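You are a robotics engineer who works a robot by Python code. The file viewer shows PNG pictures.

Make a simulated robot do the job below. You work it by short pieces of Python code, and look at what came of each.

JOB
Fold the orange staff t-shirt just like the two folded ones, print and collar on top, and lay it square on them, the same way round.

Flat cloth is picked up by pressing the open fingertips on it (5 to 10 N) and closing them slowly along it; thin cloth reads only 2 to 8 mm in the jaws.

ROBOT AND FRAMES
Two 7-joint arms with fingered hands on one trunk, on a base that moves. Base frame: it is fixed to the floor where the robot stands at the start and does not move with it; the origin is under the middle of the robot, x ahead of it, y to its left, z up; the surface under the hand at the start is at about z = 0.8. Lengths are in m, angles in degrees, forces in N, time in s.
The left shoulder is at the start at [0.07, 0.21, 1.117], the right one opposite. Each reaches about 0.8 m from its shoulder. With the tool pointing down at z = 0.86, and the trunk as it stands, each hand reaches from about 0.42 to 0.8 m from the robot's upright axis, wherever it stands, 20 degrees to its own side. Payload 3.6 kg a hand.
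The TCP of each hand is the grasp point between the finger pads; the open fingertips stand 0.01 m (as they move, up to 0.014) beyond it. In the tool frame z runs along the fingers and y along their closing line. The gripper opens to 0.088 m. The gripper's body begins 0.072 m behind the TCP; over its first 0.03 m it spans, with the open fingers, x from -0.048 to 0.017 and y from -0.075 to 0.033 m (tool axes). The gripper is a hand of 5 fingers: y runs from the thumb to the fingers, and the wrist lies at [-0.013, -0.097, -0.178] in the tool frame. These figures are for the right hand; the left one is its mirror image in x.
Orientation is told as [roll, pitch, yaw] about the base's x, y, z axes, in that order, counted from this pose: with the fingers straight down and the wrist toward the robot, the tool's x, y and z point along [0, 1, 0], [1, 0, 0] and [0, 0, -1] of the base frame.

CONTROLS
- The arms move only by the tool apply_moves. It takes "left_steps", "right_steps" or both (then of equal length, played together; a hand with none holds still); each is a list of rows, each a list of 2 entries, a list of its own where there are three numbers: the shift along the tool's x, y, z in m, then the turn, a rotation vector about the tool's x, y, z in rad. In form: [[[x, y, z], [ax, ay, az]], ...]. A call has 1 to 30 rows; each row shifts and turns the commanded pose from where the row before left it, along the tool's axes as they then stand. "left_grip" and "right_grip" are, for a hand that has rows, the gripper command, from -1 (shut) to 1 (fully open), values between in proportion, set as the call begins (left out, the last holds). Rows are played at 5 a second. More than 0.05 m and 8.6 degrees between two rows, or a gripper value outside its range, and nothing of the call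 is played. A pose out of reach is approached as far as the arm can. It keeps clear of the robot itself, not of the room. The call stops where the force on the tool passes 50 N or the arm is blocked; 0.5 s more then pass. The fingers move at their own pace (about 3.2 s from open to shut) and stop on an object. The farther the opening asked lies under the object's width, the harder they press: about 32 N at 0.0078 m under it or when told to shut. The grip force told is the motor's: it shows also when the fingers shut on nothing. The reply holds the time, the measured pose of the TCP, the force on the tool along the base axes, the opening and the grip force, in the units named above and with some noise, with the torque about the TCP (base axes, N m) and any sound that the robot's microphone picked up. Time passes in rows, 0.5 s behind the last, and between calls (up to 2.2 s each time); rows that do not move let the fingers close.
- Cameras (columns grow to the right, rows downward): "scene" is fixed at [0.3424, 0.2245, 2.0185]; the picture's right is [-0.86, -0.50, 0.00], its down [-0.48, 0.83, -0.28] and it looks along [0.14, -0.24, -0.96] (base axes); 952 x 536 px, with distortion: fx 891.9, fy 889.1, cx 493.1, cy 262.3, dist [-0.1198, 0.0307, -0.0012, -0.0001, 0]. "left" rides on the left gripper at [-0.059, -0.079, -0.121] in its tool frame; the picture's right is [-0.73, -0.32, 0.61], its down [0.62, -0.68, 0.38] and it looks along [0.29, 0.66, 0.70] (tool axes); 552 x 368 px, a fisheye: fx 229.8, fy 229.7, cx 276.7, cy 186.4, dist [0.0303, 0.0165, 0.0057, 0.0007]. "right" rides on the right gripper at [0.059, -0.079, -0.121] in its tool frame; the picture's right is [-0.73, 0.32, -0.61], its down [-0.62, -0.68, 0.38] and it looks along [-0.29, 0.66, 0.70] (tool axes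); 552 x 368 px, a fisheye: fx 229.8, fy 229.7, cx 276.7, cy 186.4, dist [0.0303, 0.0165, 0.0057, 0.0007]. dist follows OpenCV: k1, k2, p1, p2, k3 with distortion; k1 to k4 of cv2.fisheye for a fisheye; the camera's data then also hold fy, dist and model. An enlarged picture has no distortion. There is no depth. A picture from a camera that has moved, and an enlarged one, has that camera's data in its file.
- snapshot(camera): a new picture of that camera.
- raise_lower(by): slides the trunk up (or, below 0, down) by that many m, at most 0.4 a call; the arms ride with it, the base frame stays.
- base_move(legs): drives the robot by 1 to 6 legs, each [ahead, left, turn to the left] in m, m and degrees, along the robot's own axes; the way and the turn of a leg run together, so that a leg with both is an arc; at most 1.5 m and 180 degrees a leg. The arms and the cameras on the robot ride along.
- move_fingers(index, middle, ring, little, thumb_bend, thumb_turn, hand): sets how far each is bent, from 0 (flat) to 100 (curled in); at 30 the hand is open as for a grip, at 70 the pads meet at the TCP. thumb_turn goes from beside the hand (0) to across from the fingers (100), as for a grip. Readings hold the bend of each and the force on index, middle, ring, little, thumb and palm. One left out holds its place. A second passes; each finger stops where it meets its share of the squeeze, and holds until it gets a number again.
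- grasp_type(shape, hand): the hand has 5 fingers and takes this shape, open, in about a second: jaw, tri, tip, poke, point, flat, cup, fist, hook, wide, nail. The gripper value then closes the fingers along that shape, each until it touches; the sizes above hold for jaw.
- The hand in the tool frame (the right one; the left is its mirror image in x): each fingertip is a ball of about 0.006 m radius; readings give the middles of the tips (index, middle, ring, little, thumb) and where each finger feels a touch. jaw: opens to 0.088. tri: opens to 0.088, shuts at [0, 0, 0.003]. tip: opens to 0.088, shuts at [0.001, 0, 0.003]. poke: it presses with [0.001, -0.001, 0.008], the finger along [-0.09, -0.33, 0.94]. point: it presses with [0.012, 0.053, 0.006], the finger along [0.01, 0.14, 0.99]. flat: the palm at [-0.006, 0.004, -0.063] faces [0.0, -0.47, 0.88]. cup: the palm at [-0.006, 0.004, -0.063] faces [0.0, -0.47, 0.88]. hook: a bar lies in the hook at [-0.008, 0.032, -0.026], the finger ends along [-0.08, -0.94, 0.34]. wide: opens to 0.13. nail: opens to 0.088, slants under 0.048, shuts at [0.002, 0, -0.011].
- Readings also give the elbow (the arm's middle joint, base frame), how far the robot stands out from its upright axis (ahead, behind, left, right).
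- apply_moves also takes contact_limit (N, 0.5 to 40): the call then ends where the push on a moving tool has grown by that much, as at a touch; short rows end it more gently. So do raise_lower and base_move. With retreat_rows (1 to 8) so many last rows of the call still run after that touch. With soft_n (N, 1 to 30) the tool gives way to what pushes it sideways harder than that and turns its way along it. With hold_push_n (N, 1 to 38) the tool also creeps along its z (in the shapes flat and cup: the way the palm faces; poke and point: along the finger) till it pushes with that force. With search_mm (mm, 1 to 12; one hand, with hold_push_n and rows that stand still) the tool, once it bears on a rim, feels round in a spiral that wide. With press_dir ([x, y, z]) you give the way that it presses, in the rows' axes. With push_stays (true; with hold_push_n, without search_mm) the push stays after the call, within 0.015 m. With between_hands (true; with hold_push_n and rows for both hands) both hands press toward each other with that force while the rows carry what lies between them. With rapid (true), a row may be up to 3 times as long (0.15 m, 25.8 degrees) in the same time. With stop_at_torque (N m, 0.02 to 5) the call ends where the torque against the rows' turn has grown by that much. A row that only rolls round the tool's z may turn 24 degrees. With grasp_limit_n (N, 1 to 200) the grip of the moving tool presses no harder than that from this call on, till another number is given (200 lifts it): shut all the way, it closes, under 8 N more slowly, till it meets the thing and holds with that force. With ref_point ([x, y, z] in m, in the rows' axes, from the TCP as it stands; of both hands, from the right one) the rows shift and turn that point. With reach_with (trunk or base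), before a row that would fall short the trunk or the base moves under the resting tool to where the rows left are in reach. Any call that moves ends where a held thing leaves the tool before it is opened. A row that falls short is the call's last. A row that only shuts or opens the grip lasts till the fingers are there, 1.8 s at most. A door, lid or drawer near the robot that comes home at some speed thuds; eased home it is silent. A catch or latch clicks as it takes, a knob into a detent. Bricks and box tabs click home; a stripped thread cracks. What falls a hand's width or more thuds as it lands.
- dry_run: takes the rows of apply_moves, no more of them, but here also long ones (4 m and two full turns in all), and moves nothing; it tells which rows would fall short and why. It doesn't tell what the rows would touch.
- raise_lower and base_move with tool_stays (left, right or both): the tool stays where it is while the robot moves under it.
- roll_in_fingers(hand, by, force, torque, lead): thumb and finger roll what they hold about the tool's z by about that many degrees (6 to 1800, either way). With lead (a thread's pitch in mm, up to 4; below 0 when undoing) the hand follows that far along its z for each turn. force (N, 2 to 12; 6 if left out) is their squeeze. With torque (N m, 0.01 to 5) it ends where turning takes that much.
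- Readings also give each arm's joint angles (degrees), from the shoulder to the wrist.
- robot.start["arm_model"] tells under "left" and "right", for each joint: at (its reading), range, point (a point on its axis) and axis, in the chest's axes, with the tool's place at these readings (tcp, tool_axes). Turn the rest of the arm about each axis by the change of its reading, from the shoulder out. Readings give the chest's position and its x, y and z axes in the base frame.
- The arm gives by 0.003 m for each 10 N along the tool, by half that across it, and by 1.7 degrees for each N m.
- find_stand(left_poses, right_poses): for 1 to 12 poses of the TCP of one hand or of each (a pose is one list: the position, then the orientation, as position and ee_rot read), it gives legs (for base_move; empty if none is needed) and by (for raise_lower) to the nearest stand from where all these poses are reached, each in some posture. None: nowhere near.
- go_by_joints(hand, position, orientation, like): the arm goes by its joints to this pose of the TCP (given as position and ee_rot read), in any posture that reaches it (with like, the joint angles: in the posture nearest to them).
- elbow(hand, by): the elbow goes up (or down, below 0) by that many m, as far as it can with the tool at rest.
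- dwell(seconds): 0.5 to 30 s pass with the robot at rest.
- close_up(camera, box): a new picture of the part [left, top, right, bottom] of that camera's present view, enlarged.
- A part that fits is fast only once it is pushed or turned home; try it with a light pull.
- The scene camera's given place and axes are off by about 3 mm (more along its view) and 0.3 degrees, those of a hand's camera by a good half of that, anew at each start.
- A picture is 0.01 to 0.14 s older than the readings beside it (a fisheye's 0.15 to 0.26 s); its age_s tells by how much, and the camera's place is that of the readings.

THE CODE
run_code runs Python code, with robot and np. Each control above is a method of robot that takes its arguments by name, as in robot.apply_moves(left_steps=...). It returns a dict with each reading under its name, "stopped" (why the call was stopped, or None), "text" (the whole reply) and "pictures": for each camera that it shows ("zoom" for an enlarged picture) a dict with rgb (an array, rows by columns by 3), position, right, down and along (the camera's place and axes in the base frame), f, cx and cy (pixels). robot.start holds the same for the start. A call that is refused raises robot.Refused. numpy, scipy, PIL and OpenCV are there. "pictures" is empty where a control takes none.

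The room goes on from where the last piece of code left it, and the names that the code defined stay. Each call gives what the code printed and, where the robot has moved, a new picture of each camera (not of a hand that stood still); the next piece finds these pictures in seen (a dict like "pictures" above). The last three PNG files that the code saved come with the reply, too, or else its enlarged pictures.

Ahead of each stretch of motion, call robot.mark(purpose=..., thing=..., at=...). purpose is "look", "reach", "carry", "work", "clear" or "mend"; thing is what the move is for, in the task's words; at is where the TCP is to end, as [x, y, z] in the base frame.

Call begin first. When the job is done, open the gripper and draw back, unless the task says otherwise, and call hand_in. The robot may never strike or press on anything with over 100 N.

Request:
begin()

```text
The code runs in /workdir/runs/start0.
time: 0.0
left_position: [0.4574, 0.2336, 1.1172]
left_ee_rot: [0.0, 0.0, 0.0]
left_contact_force: [0.0, 0.0, 0.0]
left_wrist_torque: [0.0, 0.0, 0.0]
left_gripper_width: 0.0878
left_grasp_force: 0.0
left_shape: jaw
left_bend: [30.0, 30.0, 30.0, 30.0, 30.0, 97.0]
left_finger forces: [0.0, 0.0, 0.0, 0.0, 0.0, 0.1]
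left_fingertips: [[-0.0049, 0.0493, 0.0018], [0.0089, 0.0501, 0.0039], [0.0232, 0.0498, -0.0003], [0.0367, 0.0483, -0.0155], [-0.0001, -0.0494, 0.0004]]
left_joint angles: [-10.6, 130.8, 31.0, 122.1, 102.1, -56.8, 55.3]
left_elbow: [0.134, 0.433, 1.32]
right_position: [0.5546, -0.1545, 1.0718]
right_ee_rot: [-0.1, 0.0, -0.1]
right_contact_force: [0.0, 0.0, 0.0]
right_wrist_torque: [0.0, 0.0, 0.0]
right_gripper_width: 0.0878
right_grasp_force: 0.2
right_shape: jaw
right_bend: [30.0, 30.0, 30.0, 30.0, 30.0, 97.0]
right_finger forces: [0.1, 0.0, 0.1, 0.1, 0.0, 0.0]
right_fingertips: [[0.0051, 0.0492, 0.0022], [-0.0097, 0.0502, 0.0029], [-0.0229, 0.0501, -0.0005], [-0.0359, 0.0486, -0.0159], [0.0005, -0.0498, 0.0005]]
right_joint angles: [126.2, 42.4, -112.0, 105.2, 83.0, -68.5, 64.3]
right_elbow: [0.274, -0.397, 1.253]
trunk travel left (down, up): [-0.653, 0.287]
robot x, y, heading: [0.0012, -0.0001, -0.0]
stands out: [0.62, 0.27, 0.51, 0.47]
chest position: [0.0027, 0.0003, 1.1167]
chest axes: [[1.0, 0.0, -0.0024], [0.0, 1.0, -0.0003], [0.0024, 0.0003, 1.0]]
at 0 s; pictures: scene, right, left
```

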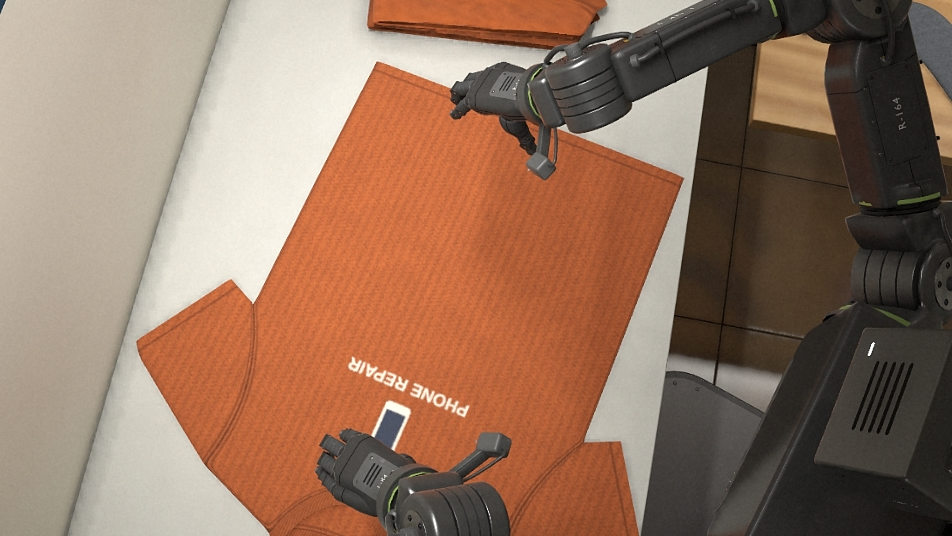

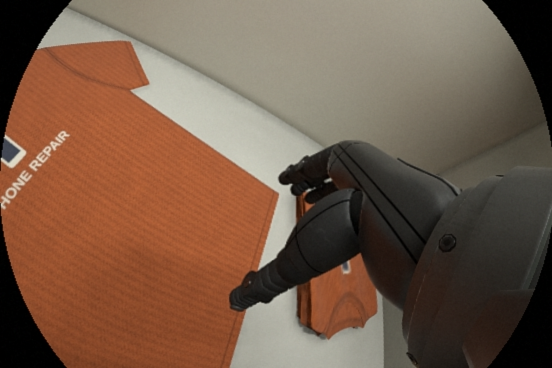

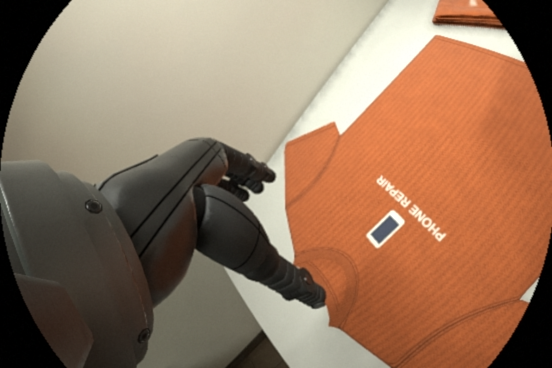

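```python
import numpy as np, cv2, os
from PIL import Image
print(robot.start.keys())
for k,v in robot.start['pictures'].items():
    print(k,{a:(b if a!='rgb' else b.shape) for a,b in v.items()})
print(robot.start['arm_model'])
print(os.getcwd(), os.listdir('.'))
r=robot.close_up(camera='right',box=[270,170,400,360])
print(r['text'])
r2=robot.close_up(camera='scene',box=[340,0,640,100])
r3=robot.close_up(camera='left',box=[400,0,552,100])
```

```text
dict_keys(['stopped', 'text', 'time', 'left_position', 'left_ee_rot', 'left_contact_force', 'left_wrist_torque', 'left_gripper_width', 'left_grasp_force', 'left_shape', 'left_bend', 'left_finger forces', 'left_fingertips', 'left_joint angles', 'left_elbow', 'right_position', 'right_ee_rot', 'right_contact_force', 'right_wrist_torque', 'right_gripper_width', 'right_grasp_force', 'right_shape', 'right_bend', 'right_finger forces', 'right_fingertips', 'right_joint angles', 'right_elbow', 'trunk travel left (down, up)', 'robot x, y, heading', 'stands out', 'chest position', 'chest axes', 'pictures', 'arm_model'])
scene {'position': array([0.3424, 0.2245, 2.0185]), 'right': array([-0.8638, -0.5038,  0.    ]), 'down': array([-0.4836,  0.8292, -0.2803]), 'along': array([ 0.1412, -0.2421, -0.9599]), 'f': 891.9, 'cx': 493.1, 'cy': 262.3, 'fy': 889.1, 'dist': array([-1.198e-01,  3.070e-02, -1.200e-03, -1.000e-04,  0.000e+00]), 'model': 'radial', 'age_s': 0.102, 'rgb': (536, 952, 3)}
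right {'position': array([ 0.4762, -0.0958,  1.193 ]), 'right': array([ 0.3221, -0.7258,  0.6079]), 'down': array([-0.6817, -0.6234, -0.383 ]), 'along': array([ 0.6568, -0.291 , -0.6956]), 'f': 229.8, 'cx': 276.7, 'cy': 186.4, 'fy': 229.7, 'dist': array([0.0303, 0.0165, 0.0057, 0.0007]), 'model': 'fisheye', 'age_s': 0.209, 'rgb': (368, 552, 3)}
left {'position': array([0.3788, 0.1753, 1.2384]), 'right': array([-0.3224, -0.7264, -0.6069]), 'down': array([-0.6816,  0.6231, -0.3836]), 'along': array([ 0.6568,  0.29  , -0.696 ]), 'f': 229.8, 'cx': 276.7, 'cy': 186.4, 'fy': 229.7, 'dist': array([0.0303, 0.0165, 0.0057, 0.0007]), 'model': 'fisheye', 'age_s': 0.228, 'rgb': (368, 552, 3)}
{'left': {'at': [-10.62, 130.78, 31.03, 122.09, 102.09, -56.76, 55.31], 'range': [[-66.0, 170.0], [-23.0, 147.0], [-147.0, 147.0], [2.0, 144.0], [-164.0, 164.0], [-81.0, 81.0], [-172.0, 172.0]], 'point': [[0.0673, 0.1421, 0.0003], [0.0673, 0.21, 0.0004], [0.0783, 0.2797, 0.0595], [0.1304, 0.4324, 0.2041], [0.2137, 0.3818, 0.2096], [0.3545, 0.2457, 0.1803], [0.3877, 0.2457, 0.1365]], 'axis': [[0.0, -1.0, -0.0003], [0.9833, 0.0, -0.1819], [-0.1188, -0.7571, -0.6425], [0.3889, 0.5599, -0.7316], [-0.7109, 0.6875, 0.1482], [-0.6544, -0.5695, -0.4974], [-0.6051, -0.0001, 0.7961]], 'slides': [False, False, False, False, False, False, False], 'tcp': [0.4521, 0.2331, 0.0029], 'tool_axes': [[-0.0003, 1.0, -0.0002], [1.0, 0.0003, 0.0042], [0.0042, -0.0002, -1.0]]}, 'right': {'at': [126.17, 42.4, -111.97, 105.19, 83.01, -68.5, 64.29], 'range': [[-66.0, 170.0], [-23.0, 147.0], [-147.0, 147.0], [2.0, 144.0], [-164.0, 164.0], [-81.0, 81.0], [-172.0, 172.0]], 'point': [[0.0673, -0.1426, 0.0003], [0.0673, -0.2106, 0.0003], [0.1221, -0.2726, 0.0405], [0.271, -0.3975, 0.1364], [0.344, -0.3332, 0.1447], [0.4517, -0.1673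, 0.1352], [0.485, -0.1674, 0.0914]], 'axis': [[0.0, -1.0, -0.0003], [0.5921, 0.0002, -0.8058], [0.5951, -0.6744, 0.4371], [-0.3458, 0.2761, 0.8968], [0.5442, 0.8376, -0.048], [0.7166, -0.4342, 0.5458], [0.6054, -0.0014, -0.7959]], 'slides': [False, False, False, False, False, False, False], 'tcp': [0.5494, -0.155, -0.0422], 'tool_axes': [[0.0012, 1.0, -0.0008], [1.0, -0.0012, 0.0045], [0.0045, -0.0008, -1.0]]}}
/workdir/runs/start0 ['now.json', '.link', '.new', '.mark', '.shown', 'printed.txt', 'pics']
2.20 times; it has an f, cx and cy of its own
at 0 s; pictures: 002_zoom.png, 003_zoom.png, 004_zoom.png
```

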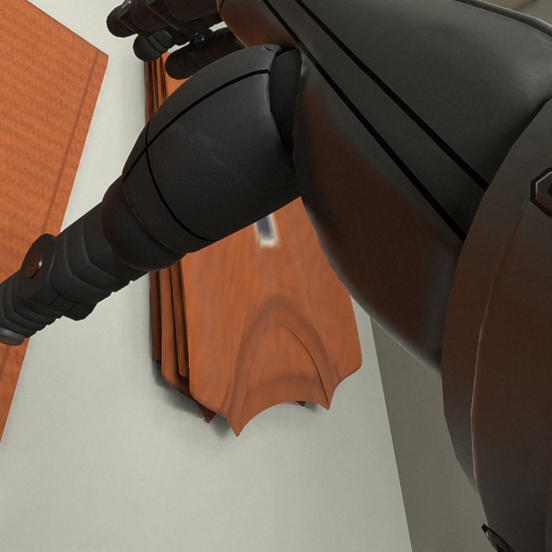

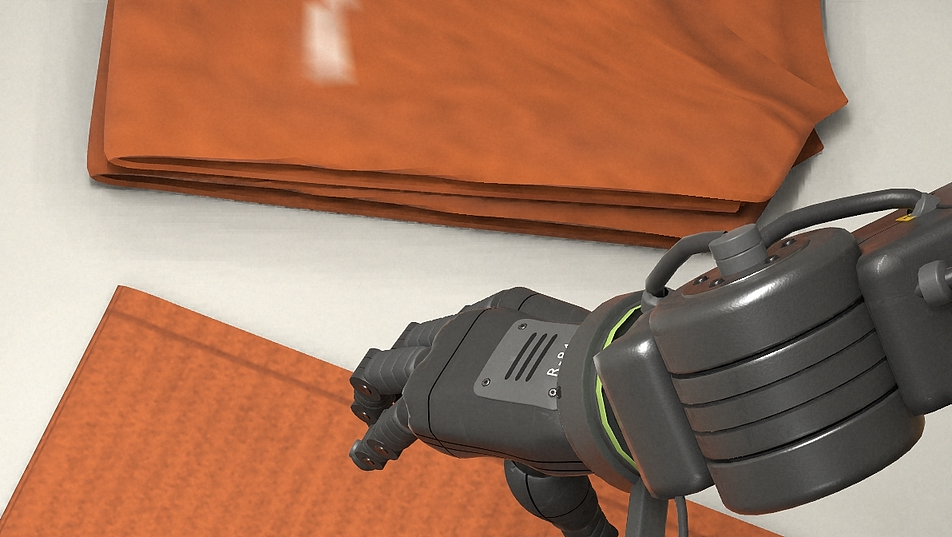

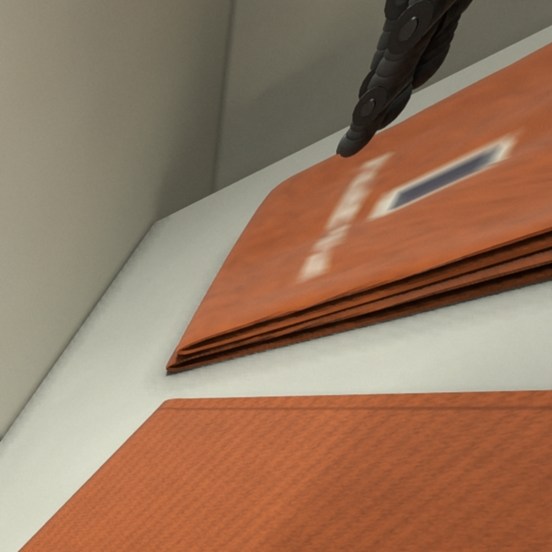

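```python
def proj(cam,P):
    P=np.asarray(P,float); sh=P.shape[:-1]; P=P.reshape(-1,3)-cam['position']
    X=P@cam['right'];Y=P@cam['down'];Z=P@cam['along']
    f=cam['f'];fy=cam.get('fy',f);m=cam.get('model',None);d=cam.get('dist',None)
    if m=='fisheye':
        r=np.hypot(X,Y);th=np.arctan2(r,Z)
        td=th*(1+d[0]*th**2+d[1]*th**4+d[2]*th**6+d[3]*th**8)
        u=f*td*X/np.maximum(r,1e-9)+cam['cx'];v=fy*td*Y/np.maximum(r,1e-9)+cam['cy']
        bad=th>1.35
    else:
        x=X/Z;y=Y/Z;bad=(Z<=0)
        if m=='radial' and d is not None:
            r2=x*x+y*y;k=1+d[0]*r2+d[1]*r2*r2+d[4]*r2**3
            bad=bad|(r2>1.0)
            x,y=x*k+2*d[2]*x*y+d[3]*(r2+2*x*x),y*k+d[2]*(r2+2*y*y)+2*d[3]*x*y
        u=f*x+cam['cx'];v=fy*y+cam['cy']
    u[bad]=-1000;v[bad]=-1000
    return np.stack([u,v],-1).reshape(sh+(2,))
def ray(cam,uv):
    uv=np.asarray(uv,float).reshape(-1,1,2)
    f=cam['f'];fy=cam.get('fy',f);m=cam.get('model',None)
    K=np.array([[f,0,cam['cx']],[0,fy,cam['cy']],[0,0,1]])
    if m=='fisheye': n=cv2.fisheye.undistortPoints(uv,K,np.array(cam['dist']).reshape(4,1))
    elif m=='radial': n=cv2.undistortPoints(uv,K,np.array(cam['dist']))
    else: n=cv2.undistortPoints(uv,K,np.zeros(5))
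    n=n.reshape(-1,2)
    D=n[:,:1]*cam['right']+n[:,1:]*cam['down']+cam['along']
    return D/np.linalg.norm(D,axis=1,keepdims=True)
def back(cam,uv,z=0.8):
    D=ray(cam,uv);t=(z-cam['position'][2])/D[:,2]
    return cam['position']+D*t[:,None]
def tri(obs):
    A=np.zeros((3,3));b=np.zeros(3)
    for c,uv in obs:
        d=ray(c,uv)[0];M=np.eye(3)-np.outer(d,d);A+=M;b+=M@c['position']
    p=np.linalg.solve(A,b)
    return p,[np.round(proj(c,p)-np.array(uv),1) for c,uv in obs]
def top(cam,z=0.8,xr=(0.1,1.2),yr=(-0.85,0.75),s=800,name=None,grid=0.1):
    # picture: up = +x, left = +y
    H=int((xr[1]-xr[0])*s);W=int((yr[1]-yr[0])*s)
    xs=xr[1]-(np.arange(H)+.5)/s;ys=yr[1]-(np.arange(W)+.5)/s
    P=np.stack(np.broadcast_arrays(xs[:,None],ys[None,:],z),-1)
    uv=proj(cam,P).astype(np.float32)
    im=cv2.remap(np.ascontiguousarray(cam['rgb']),uv[...,0],uv[...,1],cv2.INTER_CUBIC)
    if grid:
        ov=im.copy()
        for x in np.arange(np.ceil(xr[0]/grid)*grid,xr[1],grid):
            r=int((xr[1]-x)*s);cv2.line(ov,(0,r),(W,r),(0,255,255),1);cv2.putText(im,'%.2f'%x,(2,r-2),0,0.45,(0,255,0),1);cv2.putText(ov,'%.2f'%x,(2,r-2),0,0.45,(0,255,0),1)
        for y in np.arange(np.ceil(yr[0]/grid)*grid,yr[1],grid):
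            c=int((yr[1]-y)*s);cv2.line(ov,(c,0),(c,H),(0,255,255),1);cv2.putText(im,'%.2f'%y,(c+2,12),0,0.45,(0,255,0),1);cv2.putText(ov,'%.2f'%y,(c+2,12),0,0.45,(0,255,0),1)
        im=cv2.addWeighted(im,0.7,ov,0.3,0)
    if name: Image.fromarray(im).save(name)
    return im
S0=robot.start['pictures']
print(tri([(S0['scene'],(377,62)),(S0['right'],(278,193)),(S0['left'],(436,35))]))
print(tri([(S0['scene'],(232,279)),(S0['right'],(149,84)),(S0['left'],(335,122))]))
print(tri([(S0['scene'],(136,342)),(S0['right'],(131,41)),(S0['left'],(285,143))]))
for k in S0: top(S0[k],name='top_%s.png'%k)
```

```text
(array([ 0.83182165, -0.27047709,  0.80497289]), [array([2.7, 0.1]), array([ 1. , -0.4]), array([-1.2,  0.7])])
(array([0.82838253, 0.12693065, 0.80412229]), [array([1. , 0.3]), array([ 0.7, -0.2]), array([-0.3,  0.3])])
(array([0.89840943, 0.27243496, 0.80356368]), [array([-0.4, -1.2]), array([-0.2, -0.5]), array([0.4, 0.5])])
at 0 s; pictures: top_scene.png, top_right.png, top_left.png
```

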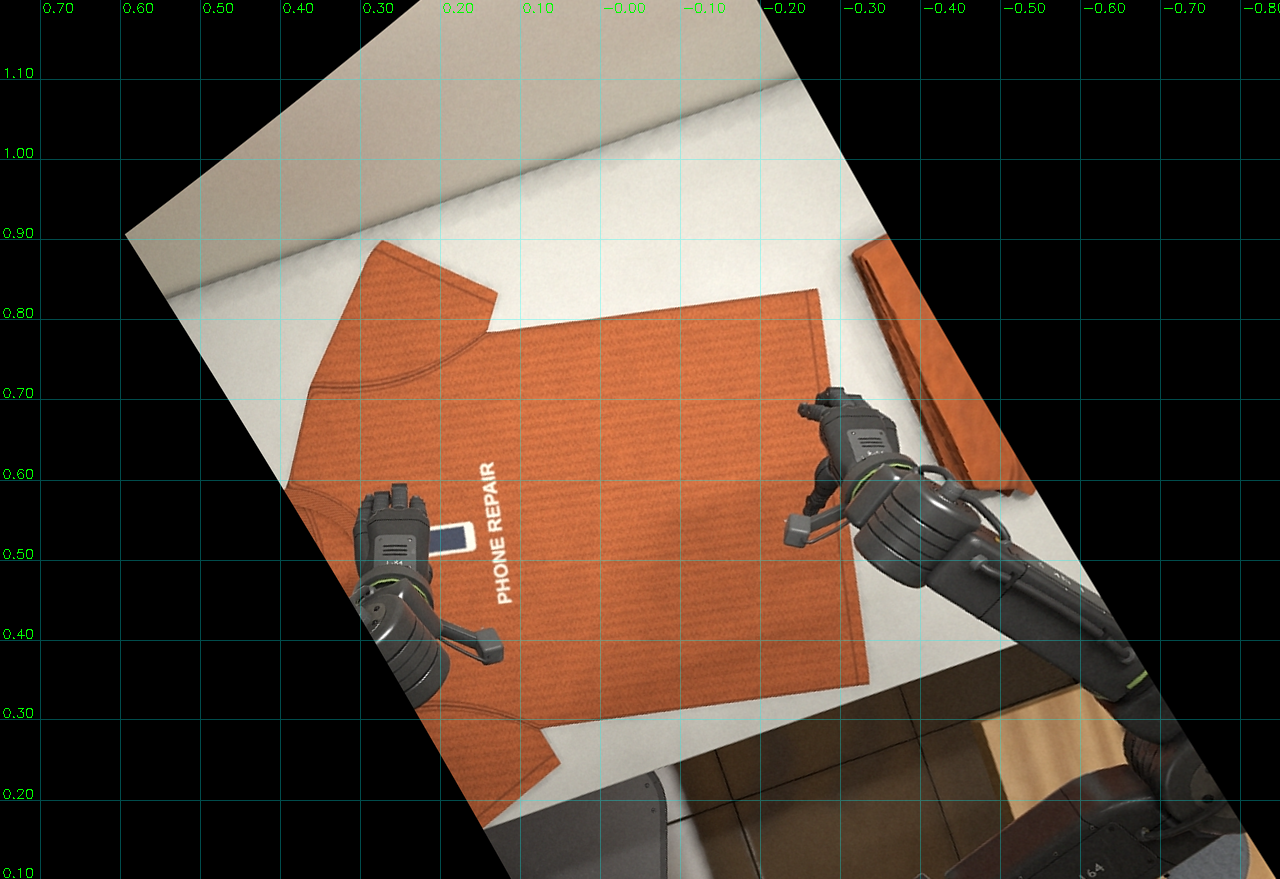

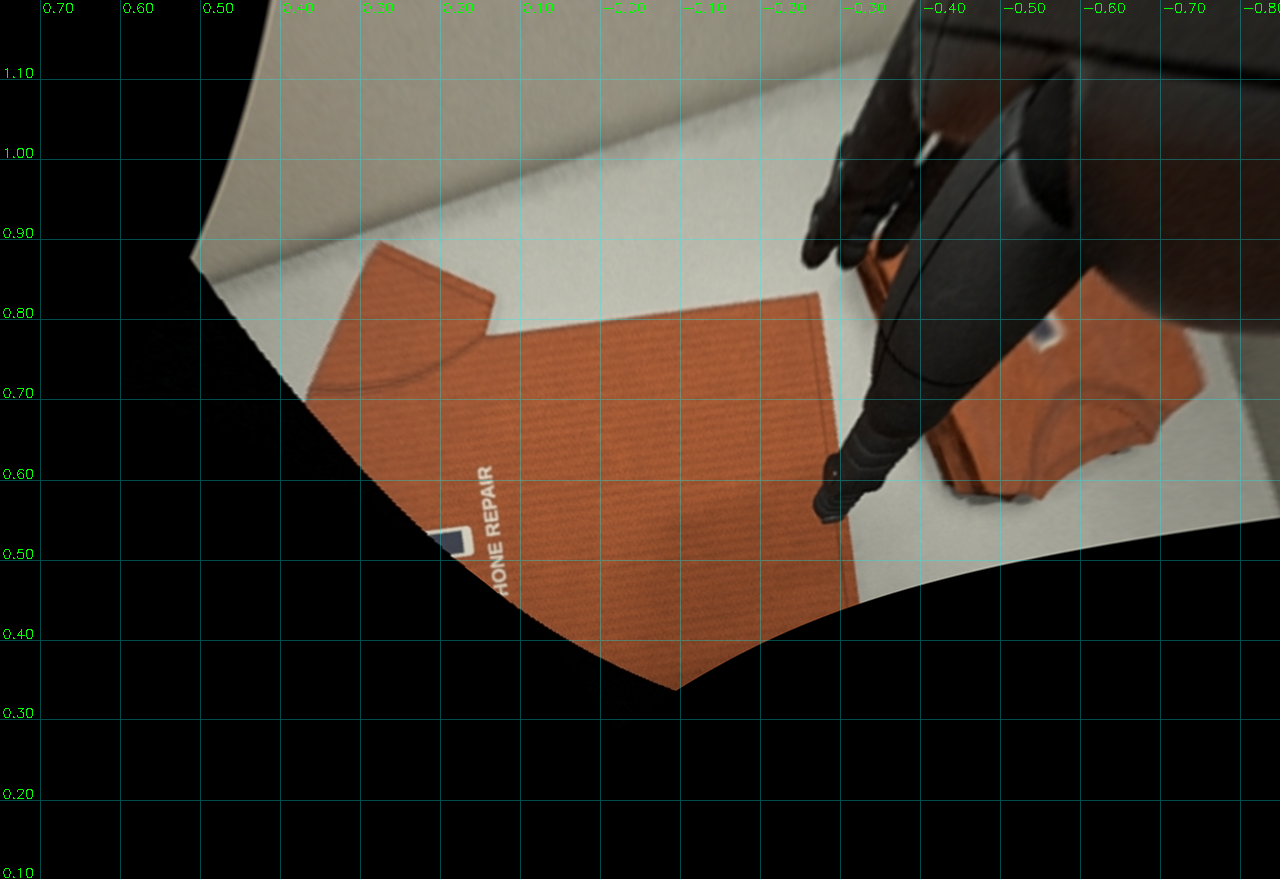

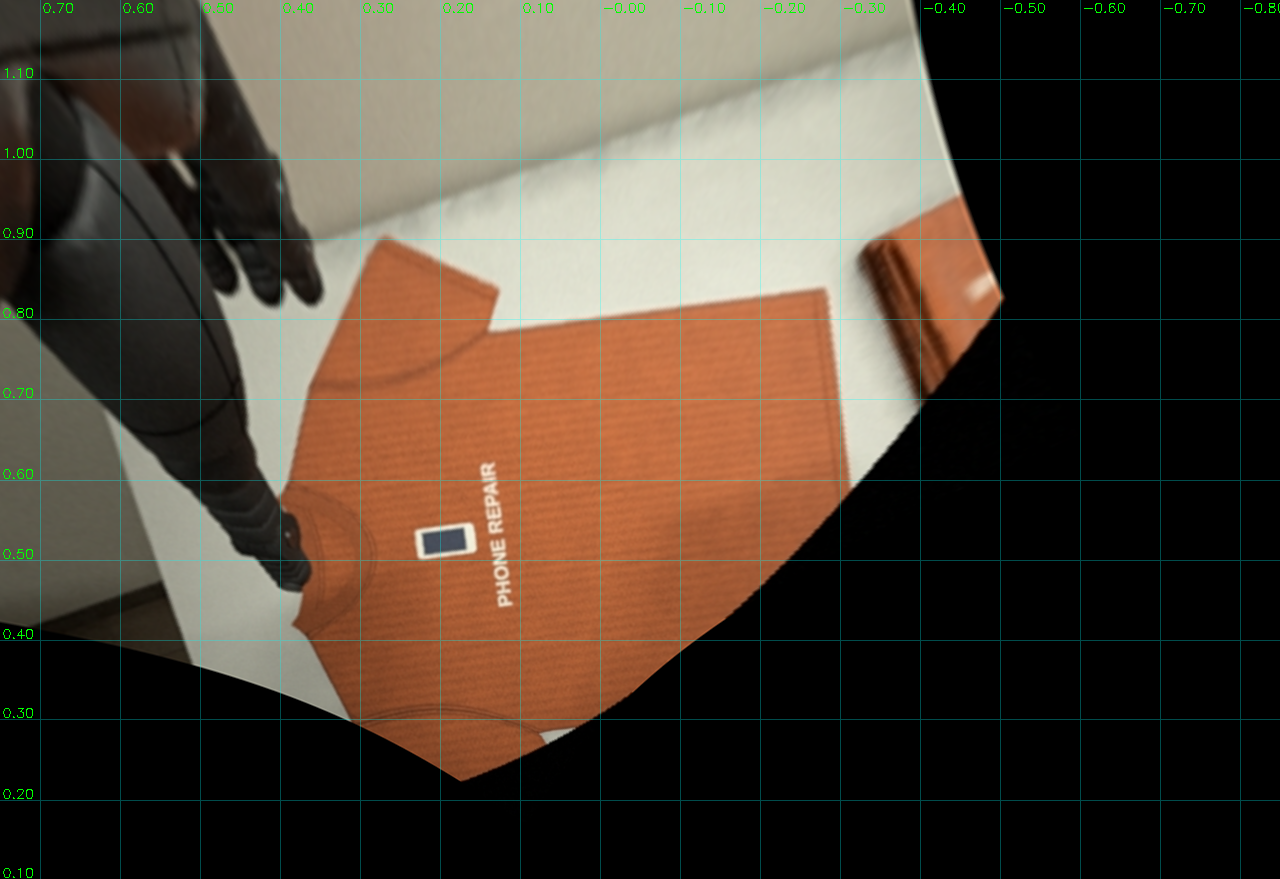

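```python
Z={}
Z['floor']=robot.close_up(camera='scene',box=[640,0,952,300])['pictures']['zoom']
Z['base']=robot.close_up(camera='scene',box=[620,280,952,536])['pictures']['zoom']
Z['st1']=robot.close_up(camera='scene',box=[355,0,515,60])['pictures']['zoom']
```

```text
at 0 s; pictures: 005_zoom.png, 006_zoom.png, 007_zoom.png
```

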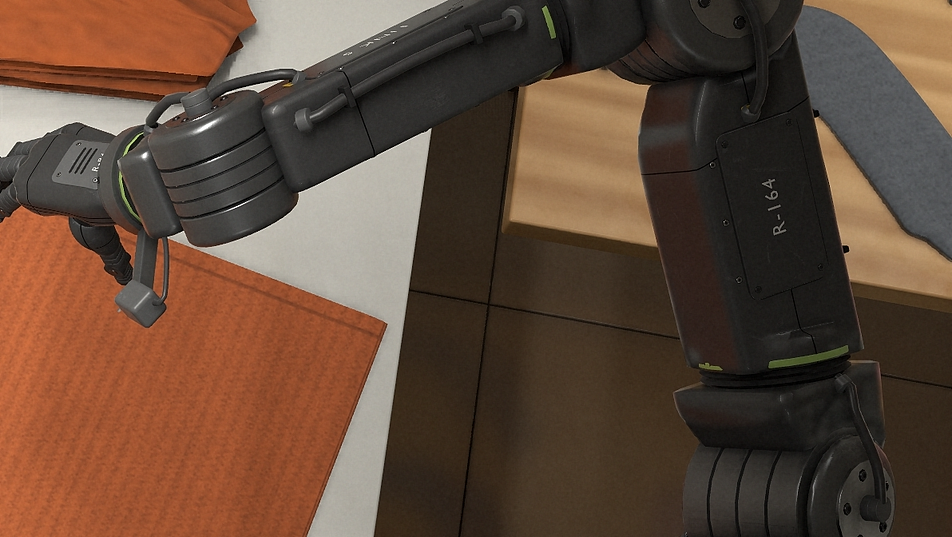

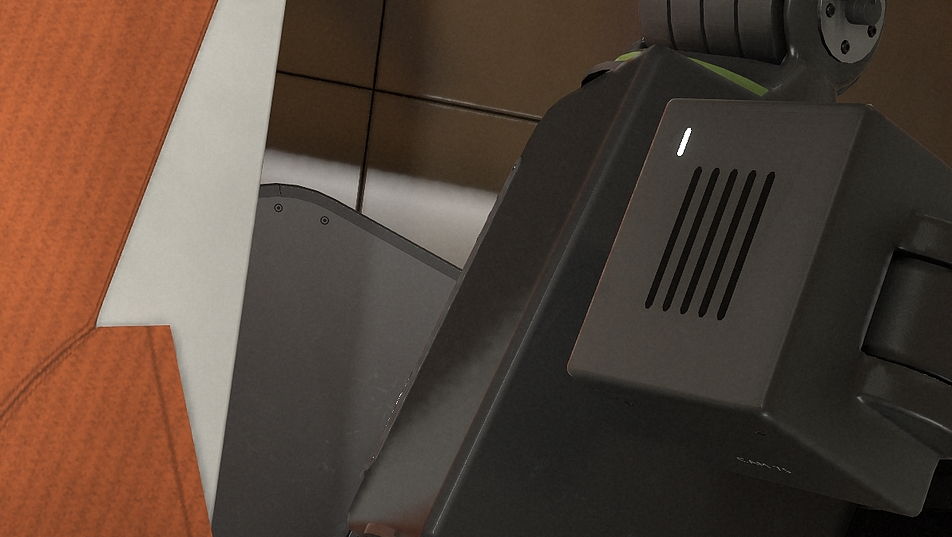

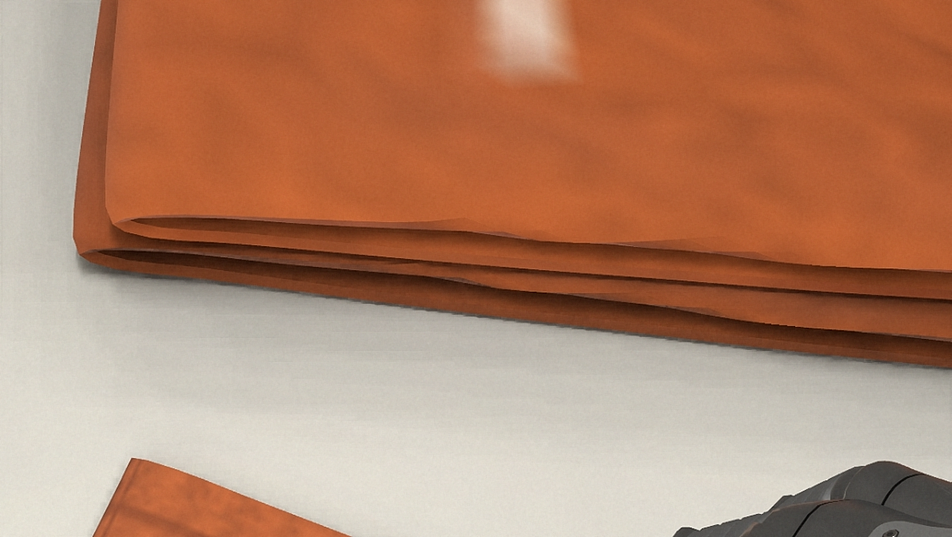

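```python
Z['st2']=robot.close_up(camera='scene',box=[470,0,630,60])['pictures']['zoom']
Z['st3']=robot.close_up(camera='right',box=[290,265,385,350])['pictures']['zoom']
Z['st4']=robot.close_up(camera='left',box=[425,0,505,40])['pictures']['zoom']
```

```text
at 0 s; pictures: 008_zoom.png, 009_zoom.png, 010_zoom.png
```

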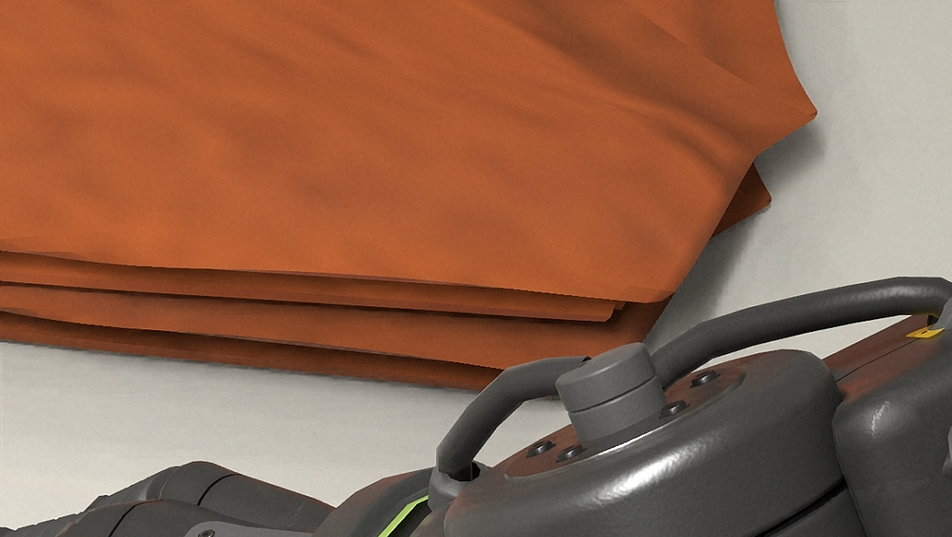

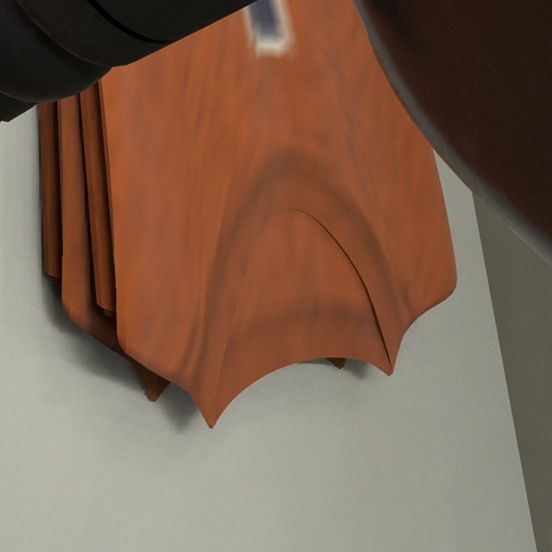

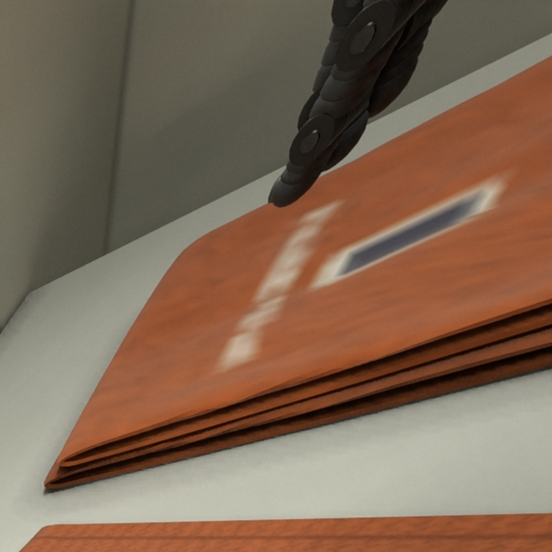

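```python
Z['col']=robot.close_up(camera='left',box=[285,230,375,340])['pictures']['zoom']
Z['slv']=robot.close_up(camera='scene',box=[125,265,285,355])['pictures']['zoom']
Z['neck']=robot.close_up(camera='scene',box=[230,446,390,536])['pictures']['zoom']
print('collar tip L',tri([(Z['st2'],(816,115)),(Z['st3'],(211,428))]))
print('lower collar tip L',tri([(Z['st2'],(770,204)),(Z['st3'],(155,401))]))
print('shoulder L',tri([(Z['st2'],(660,302)),(Z['st3'],(119,346))]))
print('hem L',tri([(Z['st2'],(612,320)),(Z['st3'],(98,309))]))
print('far corner top',tri([(Z['st1'],(112,222)),(Z['st4'],(60,459))]))
print('far corner low',tri([(Z['st1'],(77,250)),(Z['st4'],(44,486))]))
print('text end',tri([(Z['st1'],(533,78)),(Z['st4'],(233,365))]))
for z in (0.82,0.83,0.84):
    print(z,back(Z['st3'],[(211,428),(391,375),(119,346),(456,291)],z).round(3), back(Z['st4'],[(60,459),(190,245)],z).round(3))
for z in (0.0,0.3,0.45,0.6,0.75):
    print('bench',z,back(Z['floor'],[(509,222),(521,88),(950,291)],z).round(3).tolist())
for z in (0.15,0.25,0.35):
    print('base',z,back(Z['base'],[(280,184),(460,270)],z).round(3).tolist())
```

```text
collar tip L (array([ 0.57054272, -0.52204391,  0.82763112]), [array([13. ,  6.3]), array([  1.6, -10. ])])
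lower collar tip L (array([ 0.57182829, -0.50283483,  0.81144448]), [array([12.1,  5.8]), array([ 1.6, -9. ])])
shoulder L (array([ 0.57651244, -0.44767186,  0.83907529]), [array([15.5,  6.2]), array([  1.7, -11.8])])
hem L (array([ 0.58773071, -0.44460711,  0.82594266]), [array([14.2,  4.8]), array([  1.1, -10.2])])
far corner top (array([ 0.86020032, -0.31174525,  0.83922641]), [array([14.1, -3.1]), array([-4.8,  2.2])])
far corner low (array([ 0.8759612 , -0.31192317,  0.81243991]), [array([11.4, -2.7]), array([-3.6,  1.6])])
text end (array([ 0.78928799, -0.39847832,  0.84216596]), [array([ 7.1, -0.5]), array([-3.3,  1.3])])
0.82 [[ 0.569 -0.531  0.82 ]
 [ 0.636 -0.663  0.82 ]
 [ 0.577 -0.467  0.82 ]
 [ 0.7   -0.725  0.82 ]] [[ 0.881 -0.338  0.82 ]
 [ 1.002 -0.598  0.82 ]]
0.83 [[ 0.566 -0.519  0.83 ]
 [ 0.632 -0.648  0.83 ]
 [ 0.575 -0.457  0.83 ]
 [ 0.694 -0.708  0.83 ]] [[ 0.869 -0.326  0.83 ]
 [ 0.987 -0.58   0.83 ]]
0.84 [[ 0.564 -0.507  0.84 ]
 [ 0.627 -0.633  0.84 ]
 [ 0.572 -0.447  0.84 ]
 [ 0.688 -0.691  0.84 ]] [[ 0.857 -0.313  0.84 ]
 [ 0.972 -0.561  0.84 ]]
bench 0.0 [[0.265, -0.933, 0.0], [0.343, -1.139, 0.0], [-0.324, -1.153, 0.0]]
bench 0.3 [[0.276, -0.761, 0.3], [0.343, -0.937, 0.3], [-0.225, -0.948, 0.3]]
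bench 0.45 [[0.282, -0.675, 0.45], [0.343, -0.835, 0.45], [-0.176, -0.846, 0.45]]
bench 0.6 [[0.288, -0.589, 0.6], [0.343, -0.734, 0.6], [-0.126, -0.743, 0.6]]
bench 0.75 [[0.293, -0.503, 0.75], [0.343, -0.633, 0.75], [-0.077, -0.641, 0.75]]
base 0.15 [[0.161, -0.233, 0.15], [-0.043, -0.247, 0.15]]
base 0.25 [[0.17, -0.208, 0.25], [-0.022, -0.222, 0.25]]
base 0.35 [[0.18, -0.184, 0.35], [-0.001, -0.197, 0.35]]
at 0 s; pictures: 011_zoom.png, 012_zoom.png, 013_zoom.png
```

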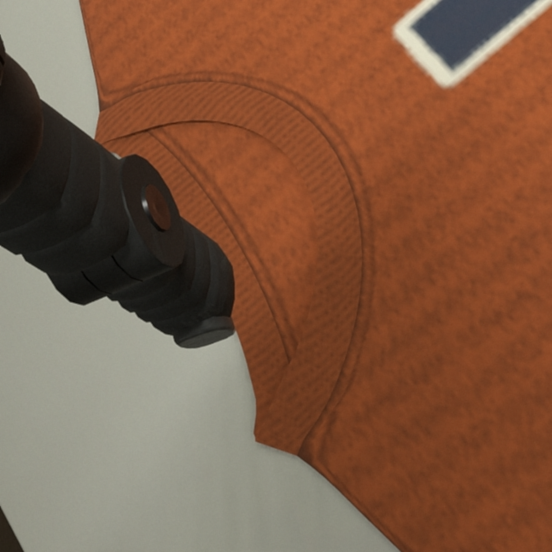

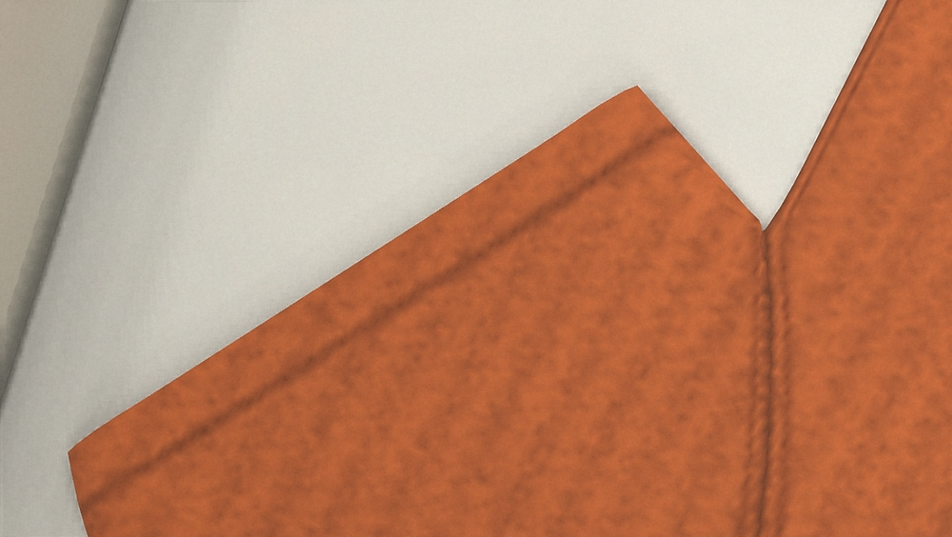

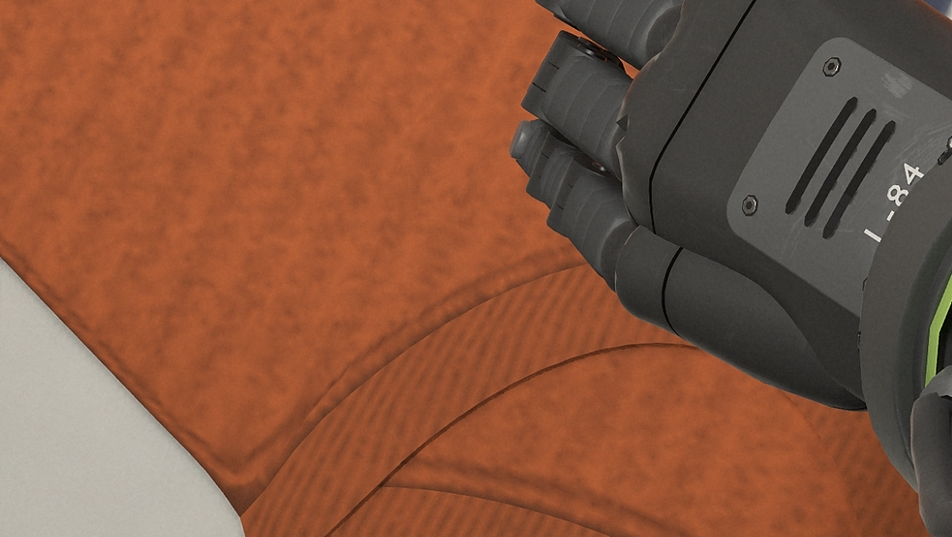

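```python
from scipy.spatial.transform import Rotation as Rot
def mask_or(rgb):
    r=rgb[...,0].astype(float);g=rgb[...,1].astype(float);b=rgb[...,2].astype(float)
    return ((r>70)&(r>1.45*g)&(r>2.0*b)).astype(np.uint8)
m=mask_or(S0['scene']['rgb'])
cs,_=cv2.findContours(m,cv2.RETR_EXTERNAL,cv2.CHAIN_APPROX_NONE)
c=max(cs,key=cv2.contourArea); ap=cv2.approxPolyDP(c,2.0,True).reshape(-1,2)
for p,q in zip(ap,back(S0['scene'],ap,0.803)): print(p,q[:2].round(4))
print('neck',back(Z['col'],[(256,440),(300,455),(100,110),(370,250)],0.804).round(4))
print('neck far',back(Z['neck'],[(242,516)],0.804).round(4))
print('table edge',back(S0['scene'],[(708,70),(676,300),(643,520)],0.8).round(3))
print('wall',back(S0['scene'],[(228,2),(155,235),(70,530)],0.8).round(3))
```

```text
[377  62] [ 0.8363 -0.2694]
[255 302] [0.7823 0.1383]
[252 304] [0.7844 0.1429]
[231 280] [0.8307 0.1292]
[225 282] [0.8366 0.136 ]
[137 341] [0.8967 0.2717]
[144 364] [0.8685 0.2932]
[204 463] [0.7164 0.3614]
[264 525] [0.6003 0.3871]
[270 535] [0.5863 0.3938]
[386 535] [0.4537 0.3141]
[376 517] [0.4774 0.301 ]
[347 506] [0.5183 0.3086]
[333 497] [0.5408 0.3083]
[320 482] [0.5665 0.3006]
[314 468] [0.5835 0.2891]
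[318 464] [0.5818 0.2818]
[316 461] [0.5863 0.2798]
[325 449] [0.5845 0.26  ]
[320 447] [0.5918 0.2612]
[320 441] [0.5962 0.2544]
[326 434] [0.5943 0.2423]
[343 441] [0.5692 0.2384]
[338 433] [0.5809 0.2327]
[343 428] [0.5787 0.2235]
[370 433] [0.5434 0.2105]
[384 402] [0.5494 0.165 ]
[388 399] [0.5468 0.1587]
[411 409] [0.5126 0.1544]
[395 452] [0.5008 0.215 ]
[405 453] [0.4885 0.2093]
[415 463] [0.4699 0.2138]
[433 467] [0.4463 0.2061]
[437 472] [0.4383 0.2091]
[449 470] [0.4258 0.1987]
[473 451] [0.4109 0.1606]
[476 444] [0.4122 0.1505]
[474 440] [0.4173 0.1472]
[482 431] [0.4141 0.1313]
[498 431] [0.3954 0.1204]
[511 439] [0.3749 0.1209]
[506 457] [0.3686 0.1452]
[465 481] [0.3999 0.2004]
[485 481] [0.3768 0.1869]
[500 494] [0.3509 0.1916]
[509 518] [0.3249 0.2128]
[510 535] [0.3127 0.2312]
[638 535] [0.166  0.1469]
[620 443] [0.2447 0.0519]
[584 443] [0.2869 0.0762]
[583 438] [0.2914 0.071 ]
[682 178] [ 0.3466 -0.3337]
[556 129] [ 0.5448 -0.3084]
[556 168] [ 0.5143 -0.2535]
[546 179] [ 0.5185 -0.2309]
[542 179] [ 0.5235 -0.228 ]
[526 170] [ 0.5508 -0.2285]
[524 163] [ 0.5588 -0.2367]
[530 155] [ 0.5575 -0.2522]
[519 145] [ 0.5795 -0.258 ]
[517 138] [ 0.5876 -0.2664]
[501 126] [ 0.6179 -0.2713]
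[497 114] [ 0.633  -0.2854]
[481 114] [ 0.6537 -0.2733]
[470 109] [ 0.6722 -0.2722]
[460 118] [ 0.6775 -0.2518]
[454 119] [ 0.6844 -0.2459]
[449 114] [ 0.6951 -0.2492]
[455 104] [ 0.6959 -0.268 ]
[450  99] [ 0.7068 -0.2714]
[451  93] [ 0.7107 -0.2808]
[448  88] [ 0.7189 -0.2857]
neck [[0.4172 0.3828 0.804 ]
 [0.4055 0.3665 0.804 ]
 [0.5863 0.3905 0.804 ]
 [0.4587 0.294  0.804 ]]
neck far [[0.5879 0.3923 0.804 ]]
table edge [[ 0.392 -0.516  0.8  ]
 [ 0.27  -0.165  0.8  ]
 [ 0.169  0.126  0.8  ]]
wall [[ 1.104 -0.244  0.8  ]
 [ 0.969  0.13   0.8  ]
 [ 0.826  0.534  0.8  ]]
at 0 s; pictures: none, as the robot has not moved
```

```python
R00=np.array([[0,1,0],[1,0,0],[0,0,-1.]]).T
def RR(rpy): return Rot.from_euler('xyz',rpy,degrees=True).as_matrix()@R00
def rpy(R): return Rot.from_matrix(R@R00.T).as_euler('xyz',degrees=True)
def pose(r,h): return np.array(r[h+'_position'],float),RR(r[h+'_ee_rot'])
def mkrows(p0,R0,L):
    out=[]
    for p,R in L:
        out.append([(R0.T@(p-p0)).tolist(),Rot.from_matrix(R0.T@R).as_rotvec().tolist()]);p0,R0=p,R
    return out
O=np.array([0.5915,-0.3016,0]);U=np.array([0.9915,0.1302,0]);V=np.array([-0.1302,0.9915,0]);ZZ=np.array([0,0,1.])
def SP(u,v,z): return O+u*U+v*V+z*ZZ
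YAW=7.5
last=robot.start
def dry(Ll,Lr,r=None):
    r=r or last;kw={}
    if Ll: kw['left_steps']=mkrows(*pose(r,'left'),Ll)
    if Lr: kw['right_steps']=mkrows(*pose(r,'right'),Lr)
    d=robot.dry_run(**kw);print(d['text']);return d
R=RR([0,0,YAW])
seq=[(-0.137,0.85),(-0.137,0.815),(0,0.98),(0.16,1.06),(0.02,0.93),(-0.11,0.82),(-0.13,0.88),(0.137,0.88),(0.137,0.815),(0,0.98),(-0.15,1.07),(0.11,0.82),(0.14,0.83)]
dry([(SP(u,0.635,z),R) for u,z in seq],[(SP(u,0.03,z),R) for u,z in seq])
```

```text
left hand would fall short: row 11, 12 (row 11: joint 1, 3, 6 at its end (1 is at the shoulder); short by 0.051 m and 0.0 degrees; another posture of the arm reaches the last pose; with reach_with the robot looks for a place from which the rows are in reach)
left fingertips at the last pose, as now bent (base frame): [[0.696, 0.347, 0.829], [0.695, 0.361, 0.828], [0.693, 0.375, 0.831], [0.689, 0.388, 0.847], [0.597, 0.339, 0.83]]
right fingertips at the last pose, as now bent (base frame): [[0.773, -0.242, 0.829], [0.776, -0.256, 0.828], [0.778, -0.27, 0.831], [0.778, -0.283, 0.847], [0.676, -0.26, 0.83]]
at 0 s; pictures: scene
```

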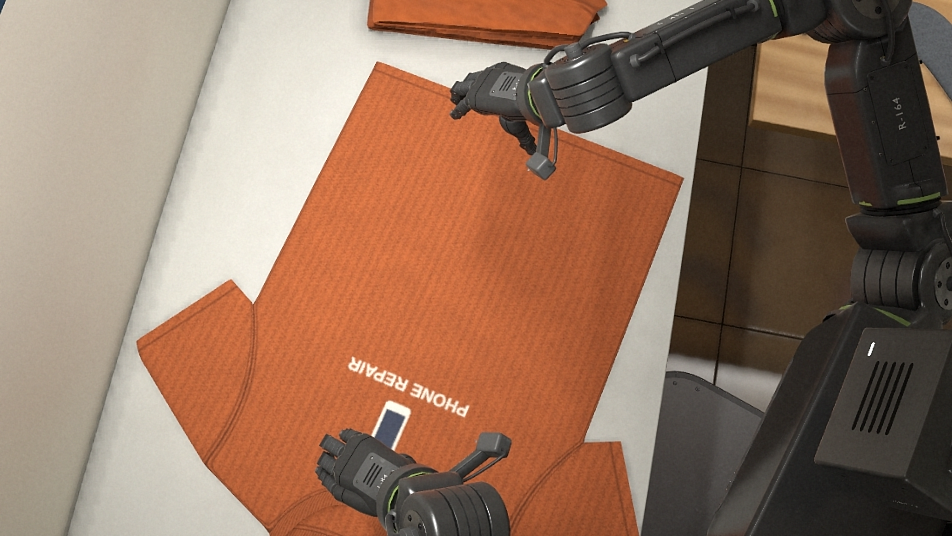

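```python
from scipy.optimize import least_squares
AM=robot.start['arm_model']
def rod(a,t):
    K=np.array([[0,-a[2],a[1]],[a[2],0,-a[0]],[-a[1],a[0],0]]);return np.eye(3)+np.sin(t)*K+(1-np.cos(t))*K@K
for h in AM:
    AM[h]['A']=[np.array(a)/np.linalg.norm(a) for a in AM[h]['axis']];AM[h]['P']=[np.array(a) for a in AM[h]['point']]
def fk(h,q,pts=False):
    m=AM[h];R=np.eye(3);t=np.zeros(3);P=[];A=[]
    for i in range(7):
        P.append(R@m['P'][i]+t);A.append(R@m['A'][i])
        Ri=rod(m['A'][i],np.radians(q[i]-m['at'][i]))
        t=R@(m['P'][i]-Ri@m['P'][i])+t;R=R@Ri
    p=R@np.array(m['tcp'])+t;Rt=R@np.array(m['tool_axes']).T
    return (p,Rt,P,A) if pts else (p,Rt)
def tochest(p,R,base=(0,0,0),zc=1.117):
    B=Rot.from_euler('z',base[2],degrees=True).as_matrix()
    return B.T@(p-np.array([base[0],base[1],zc]))-np.array([0.002,0,0]),B.T@R
def ik(h,p,R,q0,it=60,marg=3):
    lo=np.array(AM[h]['range'])[:,0]+marg;hi=np.array(AM[h]['range'])[:,1]-marg
    q=np.clip(np.array(q0,float),lo,hi)
    for k in range(it):
        pp,Rt,P,A=fk(h,q,True)
        e=np.r_[p-pp,0.3*Rot.from_matrix(R@Rt.T).as_rotvec()]
        if np.linalg.norm(e)<2e-4: break
        J=np.array([np.r_[np.cross(A[i],pp-P[i]),0.3*A[i]] for i in range(7)]).T
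        free=np.ones(7,bool)
        for _ in range(3):
            Jf=J*free;dq=Jf.T@np.linalg.solve(Jf@Jf.T+1e-4*np.eye(6),e)
            b=((q<=lo+1e-6)&(dq<0))|((q>=hi-1e-6)&(dq>0))
            if not b.any():break
            free&=~b
        dq=np.degrees(dq);dq*=min(1,15/max(1e-9,abs(dq).max()));q=np.clip(q+dq,lo,hi)
    return q,np.linalg.norm(e)
for h in AM:
    p,Rt,P,A=fk(h,AM[h]['at'],True)
    print(h,np.linalg.norm(P[3]-P[1]),np.linalg.norm(P[5]-P[3]),Rt.T@(P[5]-p))
rng=np.random.default_rng(0)
def sols(h,p,R,base=(0,0,0),zc=1.117,n=14):
    pc,Rc=tochest(p,R,base,zc);out=[];rg=np.array(AM[h]['range'])
    for k in range(n):
        q0=rng.uniform(rg[:,0],rg[:,1]) if k>1 else np.array([AM['right']['at'],[40,40,-40,70,40,-20,20]][k])
        q,e=ik(h,pc,Rc,q0,40)
        if e<1e-3: out.append(q)
    return out
for zc in (1.117,1.2,1.27):
    print('zc',zc)
    for u,z in [(-0.137,0.815),(0.16,1.06),(0.137,0.815),(-0.15,1.07)]:
        for h,v in (('left',0.635),('right',0.03)):
            s=sols(h,SP(u,v,z),R,zc=zc,n=8);print(' ',u,z,h,len(s),s[0].round() if s else '')
```

```text
left 0.30811858106904233 0.2926502007516824 [ 0.0125938  -0.09685114 -0.17781244]
right 0.3081371610176222 0.2926533273345786 [-0.01255916 -0.09688694 -0.17782981]
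zc 1.117
  -0.137 0.815 left 4 [ 109.   89. -140.  140.   26.  -58.   81.]
  -0.137 0.815 right 7 [ 105.   74. -133.  124.   38.  -43.   68.]
  0.16 1.06 left 5 [ 116.   45. -114.   66.   91.  -60.   29.]
  0.16 1.06 right 4 [ 104.   16. -103.   21.  105.  -62.   -3.]
  0.137 0.815 left 2 [  96.   47. -125.   74.   70.  -33.   53.]
  0.137 0.815 right 5 [  85.   27. -112.   43.   97.  -34.   13.]
  -0.15 1.07 left 0 
  -0.15 1.07 right 3 [ 137.   79. -114.  126.   87.  -75.   41.]
zc 1.2
  -0.137 0.815 left 5 [  92.   76. -142.  129.    6.  -52.  103.]
  -0.137 0.815 right 5 [  89.   67. -132.  115.   19.  -36.   85.]
  0.16 1.06 left 5 [ 110.   47. -117.   71.   86.  -51.   35.]
  0.16 1.06 right 4 [  98.   23. -106.   36.  102.  -52.    5.]
  0.137 0.815 left 5 [  86.   41. -128.   64.   66.  -23.   60.]
  0.137 0.815 right 4 [  71.   13. -102.   14.  110.  -32.  -13.]
  -0.15 1.07 left 0 
  -0.15 1.07 right 5 [ 129.   83. -121.  132.   73.  -65.   45.]
zc 1.27
  -0.137 0.815 left 4 [  77.   66. -138.  118.   -5.  -50.  117.]
  -0.137 0.815 right 5 [  76.   60. -128.  104.    5.  -33.   98.]
  0.16 1.06 left 7 [ 103.   47. -120.   71.   82.  -43.   40.]
  0.16 1.06 right 4 [  92.   23. -107.   36.  101.  -45.    5.]
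  0.137 0.815 left 4 [  76.   32. -134.   49.   73.  -14.   59.]
  0.137 0.815 right 0 
  -0.15 1.07 left 0 
  -0.15 1.07 right 6 [ 121.   83. -127.  132.   60.  -56.   51.]
at 0 s; pictures: none, as the robot has not moved
```

```python
N_=np.array([0.945,0.327,0]);T_=np.array([-0.327,0.945,0])
def best(h,p,R,base,zc,n=10):
    s=sols(h,p,R,base,zc,n)
    if not s: return 'none'
    rg=np.array(AM[h]['range']);mm=[np.min(np.minimum(q-rg[:,0],rg[:,1]-q)) for q in s];i=int(np.argmax(mm))
    return '%d m%.0f %s'%(len(s),mm[i],s[i].round().astype(int))
Rm=RR([0,0,-82.5])
for base in [(0,0,0),(0,0,-25),(-0.03,0.12,-25),(0,0,19)]:
  for zc in (1.15,1.3):
    print(base,zc)
    for z in (0.815,1.0,1.2):
        print('  ',z,'L',best('left',SP(0.11,0.338,z),Rm,base,zc),' R',best('right',SP(-0.11,0.338,z),Rm,base,zc))
```

```text
(0, 0, 0) 1.15
   0.815 L none  R none
   1.0 L 4 m8 [ 94   9 -96  32 -50  73 115]  R none
   1.2 L none  R none
(0, 0, 0) 1.3
   0.815 L none  R none
   1.0 L none  R none
   1.2 L 3 m5 [ 103    5 -116   26  152  -76  -68]  R none
(0, 0, -25) 1.15
   0.815 L 5 m34 [  80   54 -105   68  130  -44  -66]  R none
   1.0 L 5 m19 [ 103   60 -105   76  124  -62  -49]  R none
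   1.2 L 5 m4 [-42 139  40  57 -24  77 124]  R none
(0, 0, -25) 1.3
   0.815 L 6 m29 [ 55  35 -85  31 134 -48 -90]  R none
   1.0 L 4 m35 [  85   56 -106   71  129  -46  -62]  R none
   1.2 L 7 m16 [-49 131  34  75 -26  56 118]  R none
(-0.03, 0.12, -25) 1.15
   0.815 L 6 m32 [ 76  32 -97  46 125 -49 -61]  R none
   1.0 L 3 m19 [ 97  38 -98  57 122 -62 -46]  R none
   1.2 L none  R none
(-0.03, 0.12, -25) 1.3
   0.815 L none  R none
   1.0 L 8 m35 [  86   34 -112   51  -43   46  119]  R none
   1.2 L 3 m16 [ 105   37 -105   55  129  -65  -46]  R none
(0, 0, 19) 1.15
   0.815 L none  R 2 m3 [ 105    5 -140   99  -76   78    2]
   1.0 L none  R none
   1.2 L none  R none
(0, 0, 19) 1.3
   0.815 L none  R none
   1.0 L none  R 1 m3 [ 114    1 -144  102  -67   74   -1]
   1.2 L none  R none
at 0 s; pictures: none, as the robot has not moved
```

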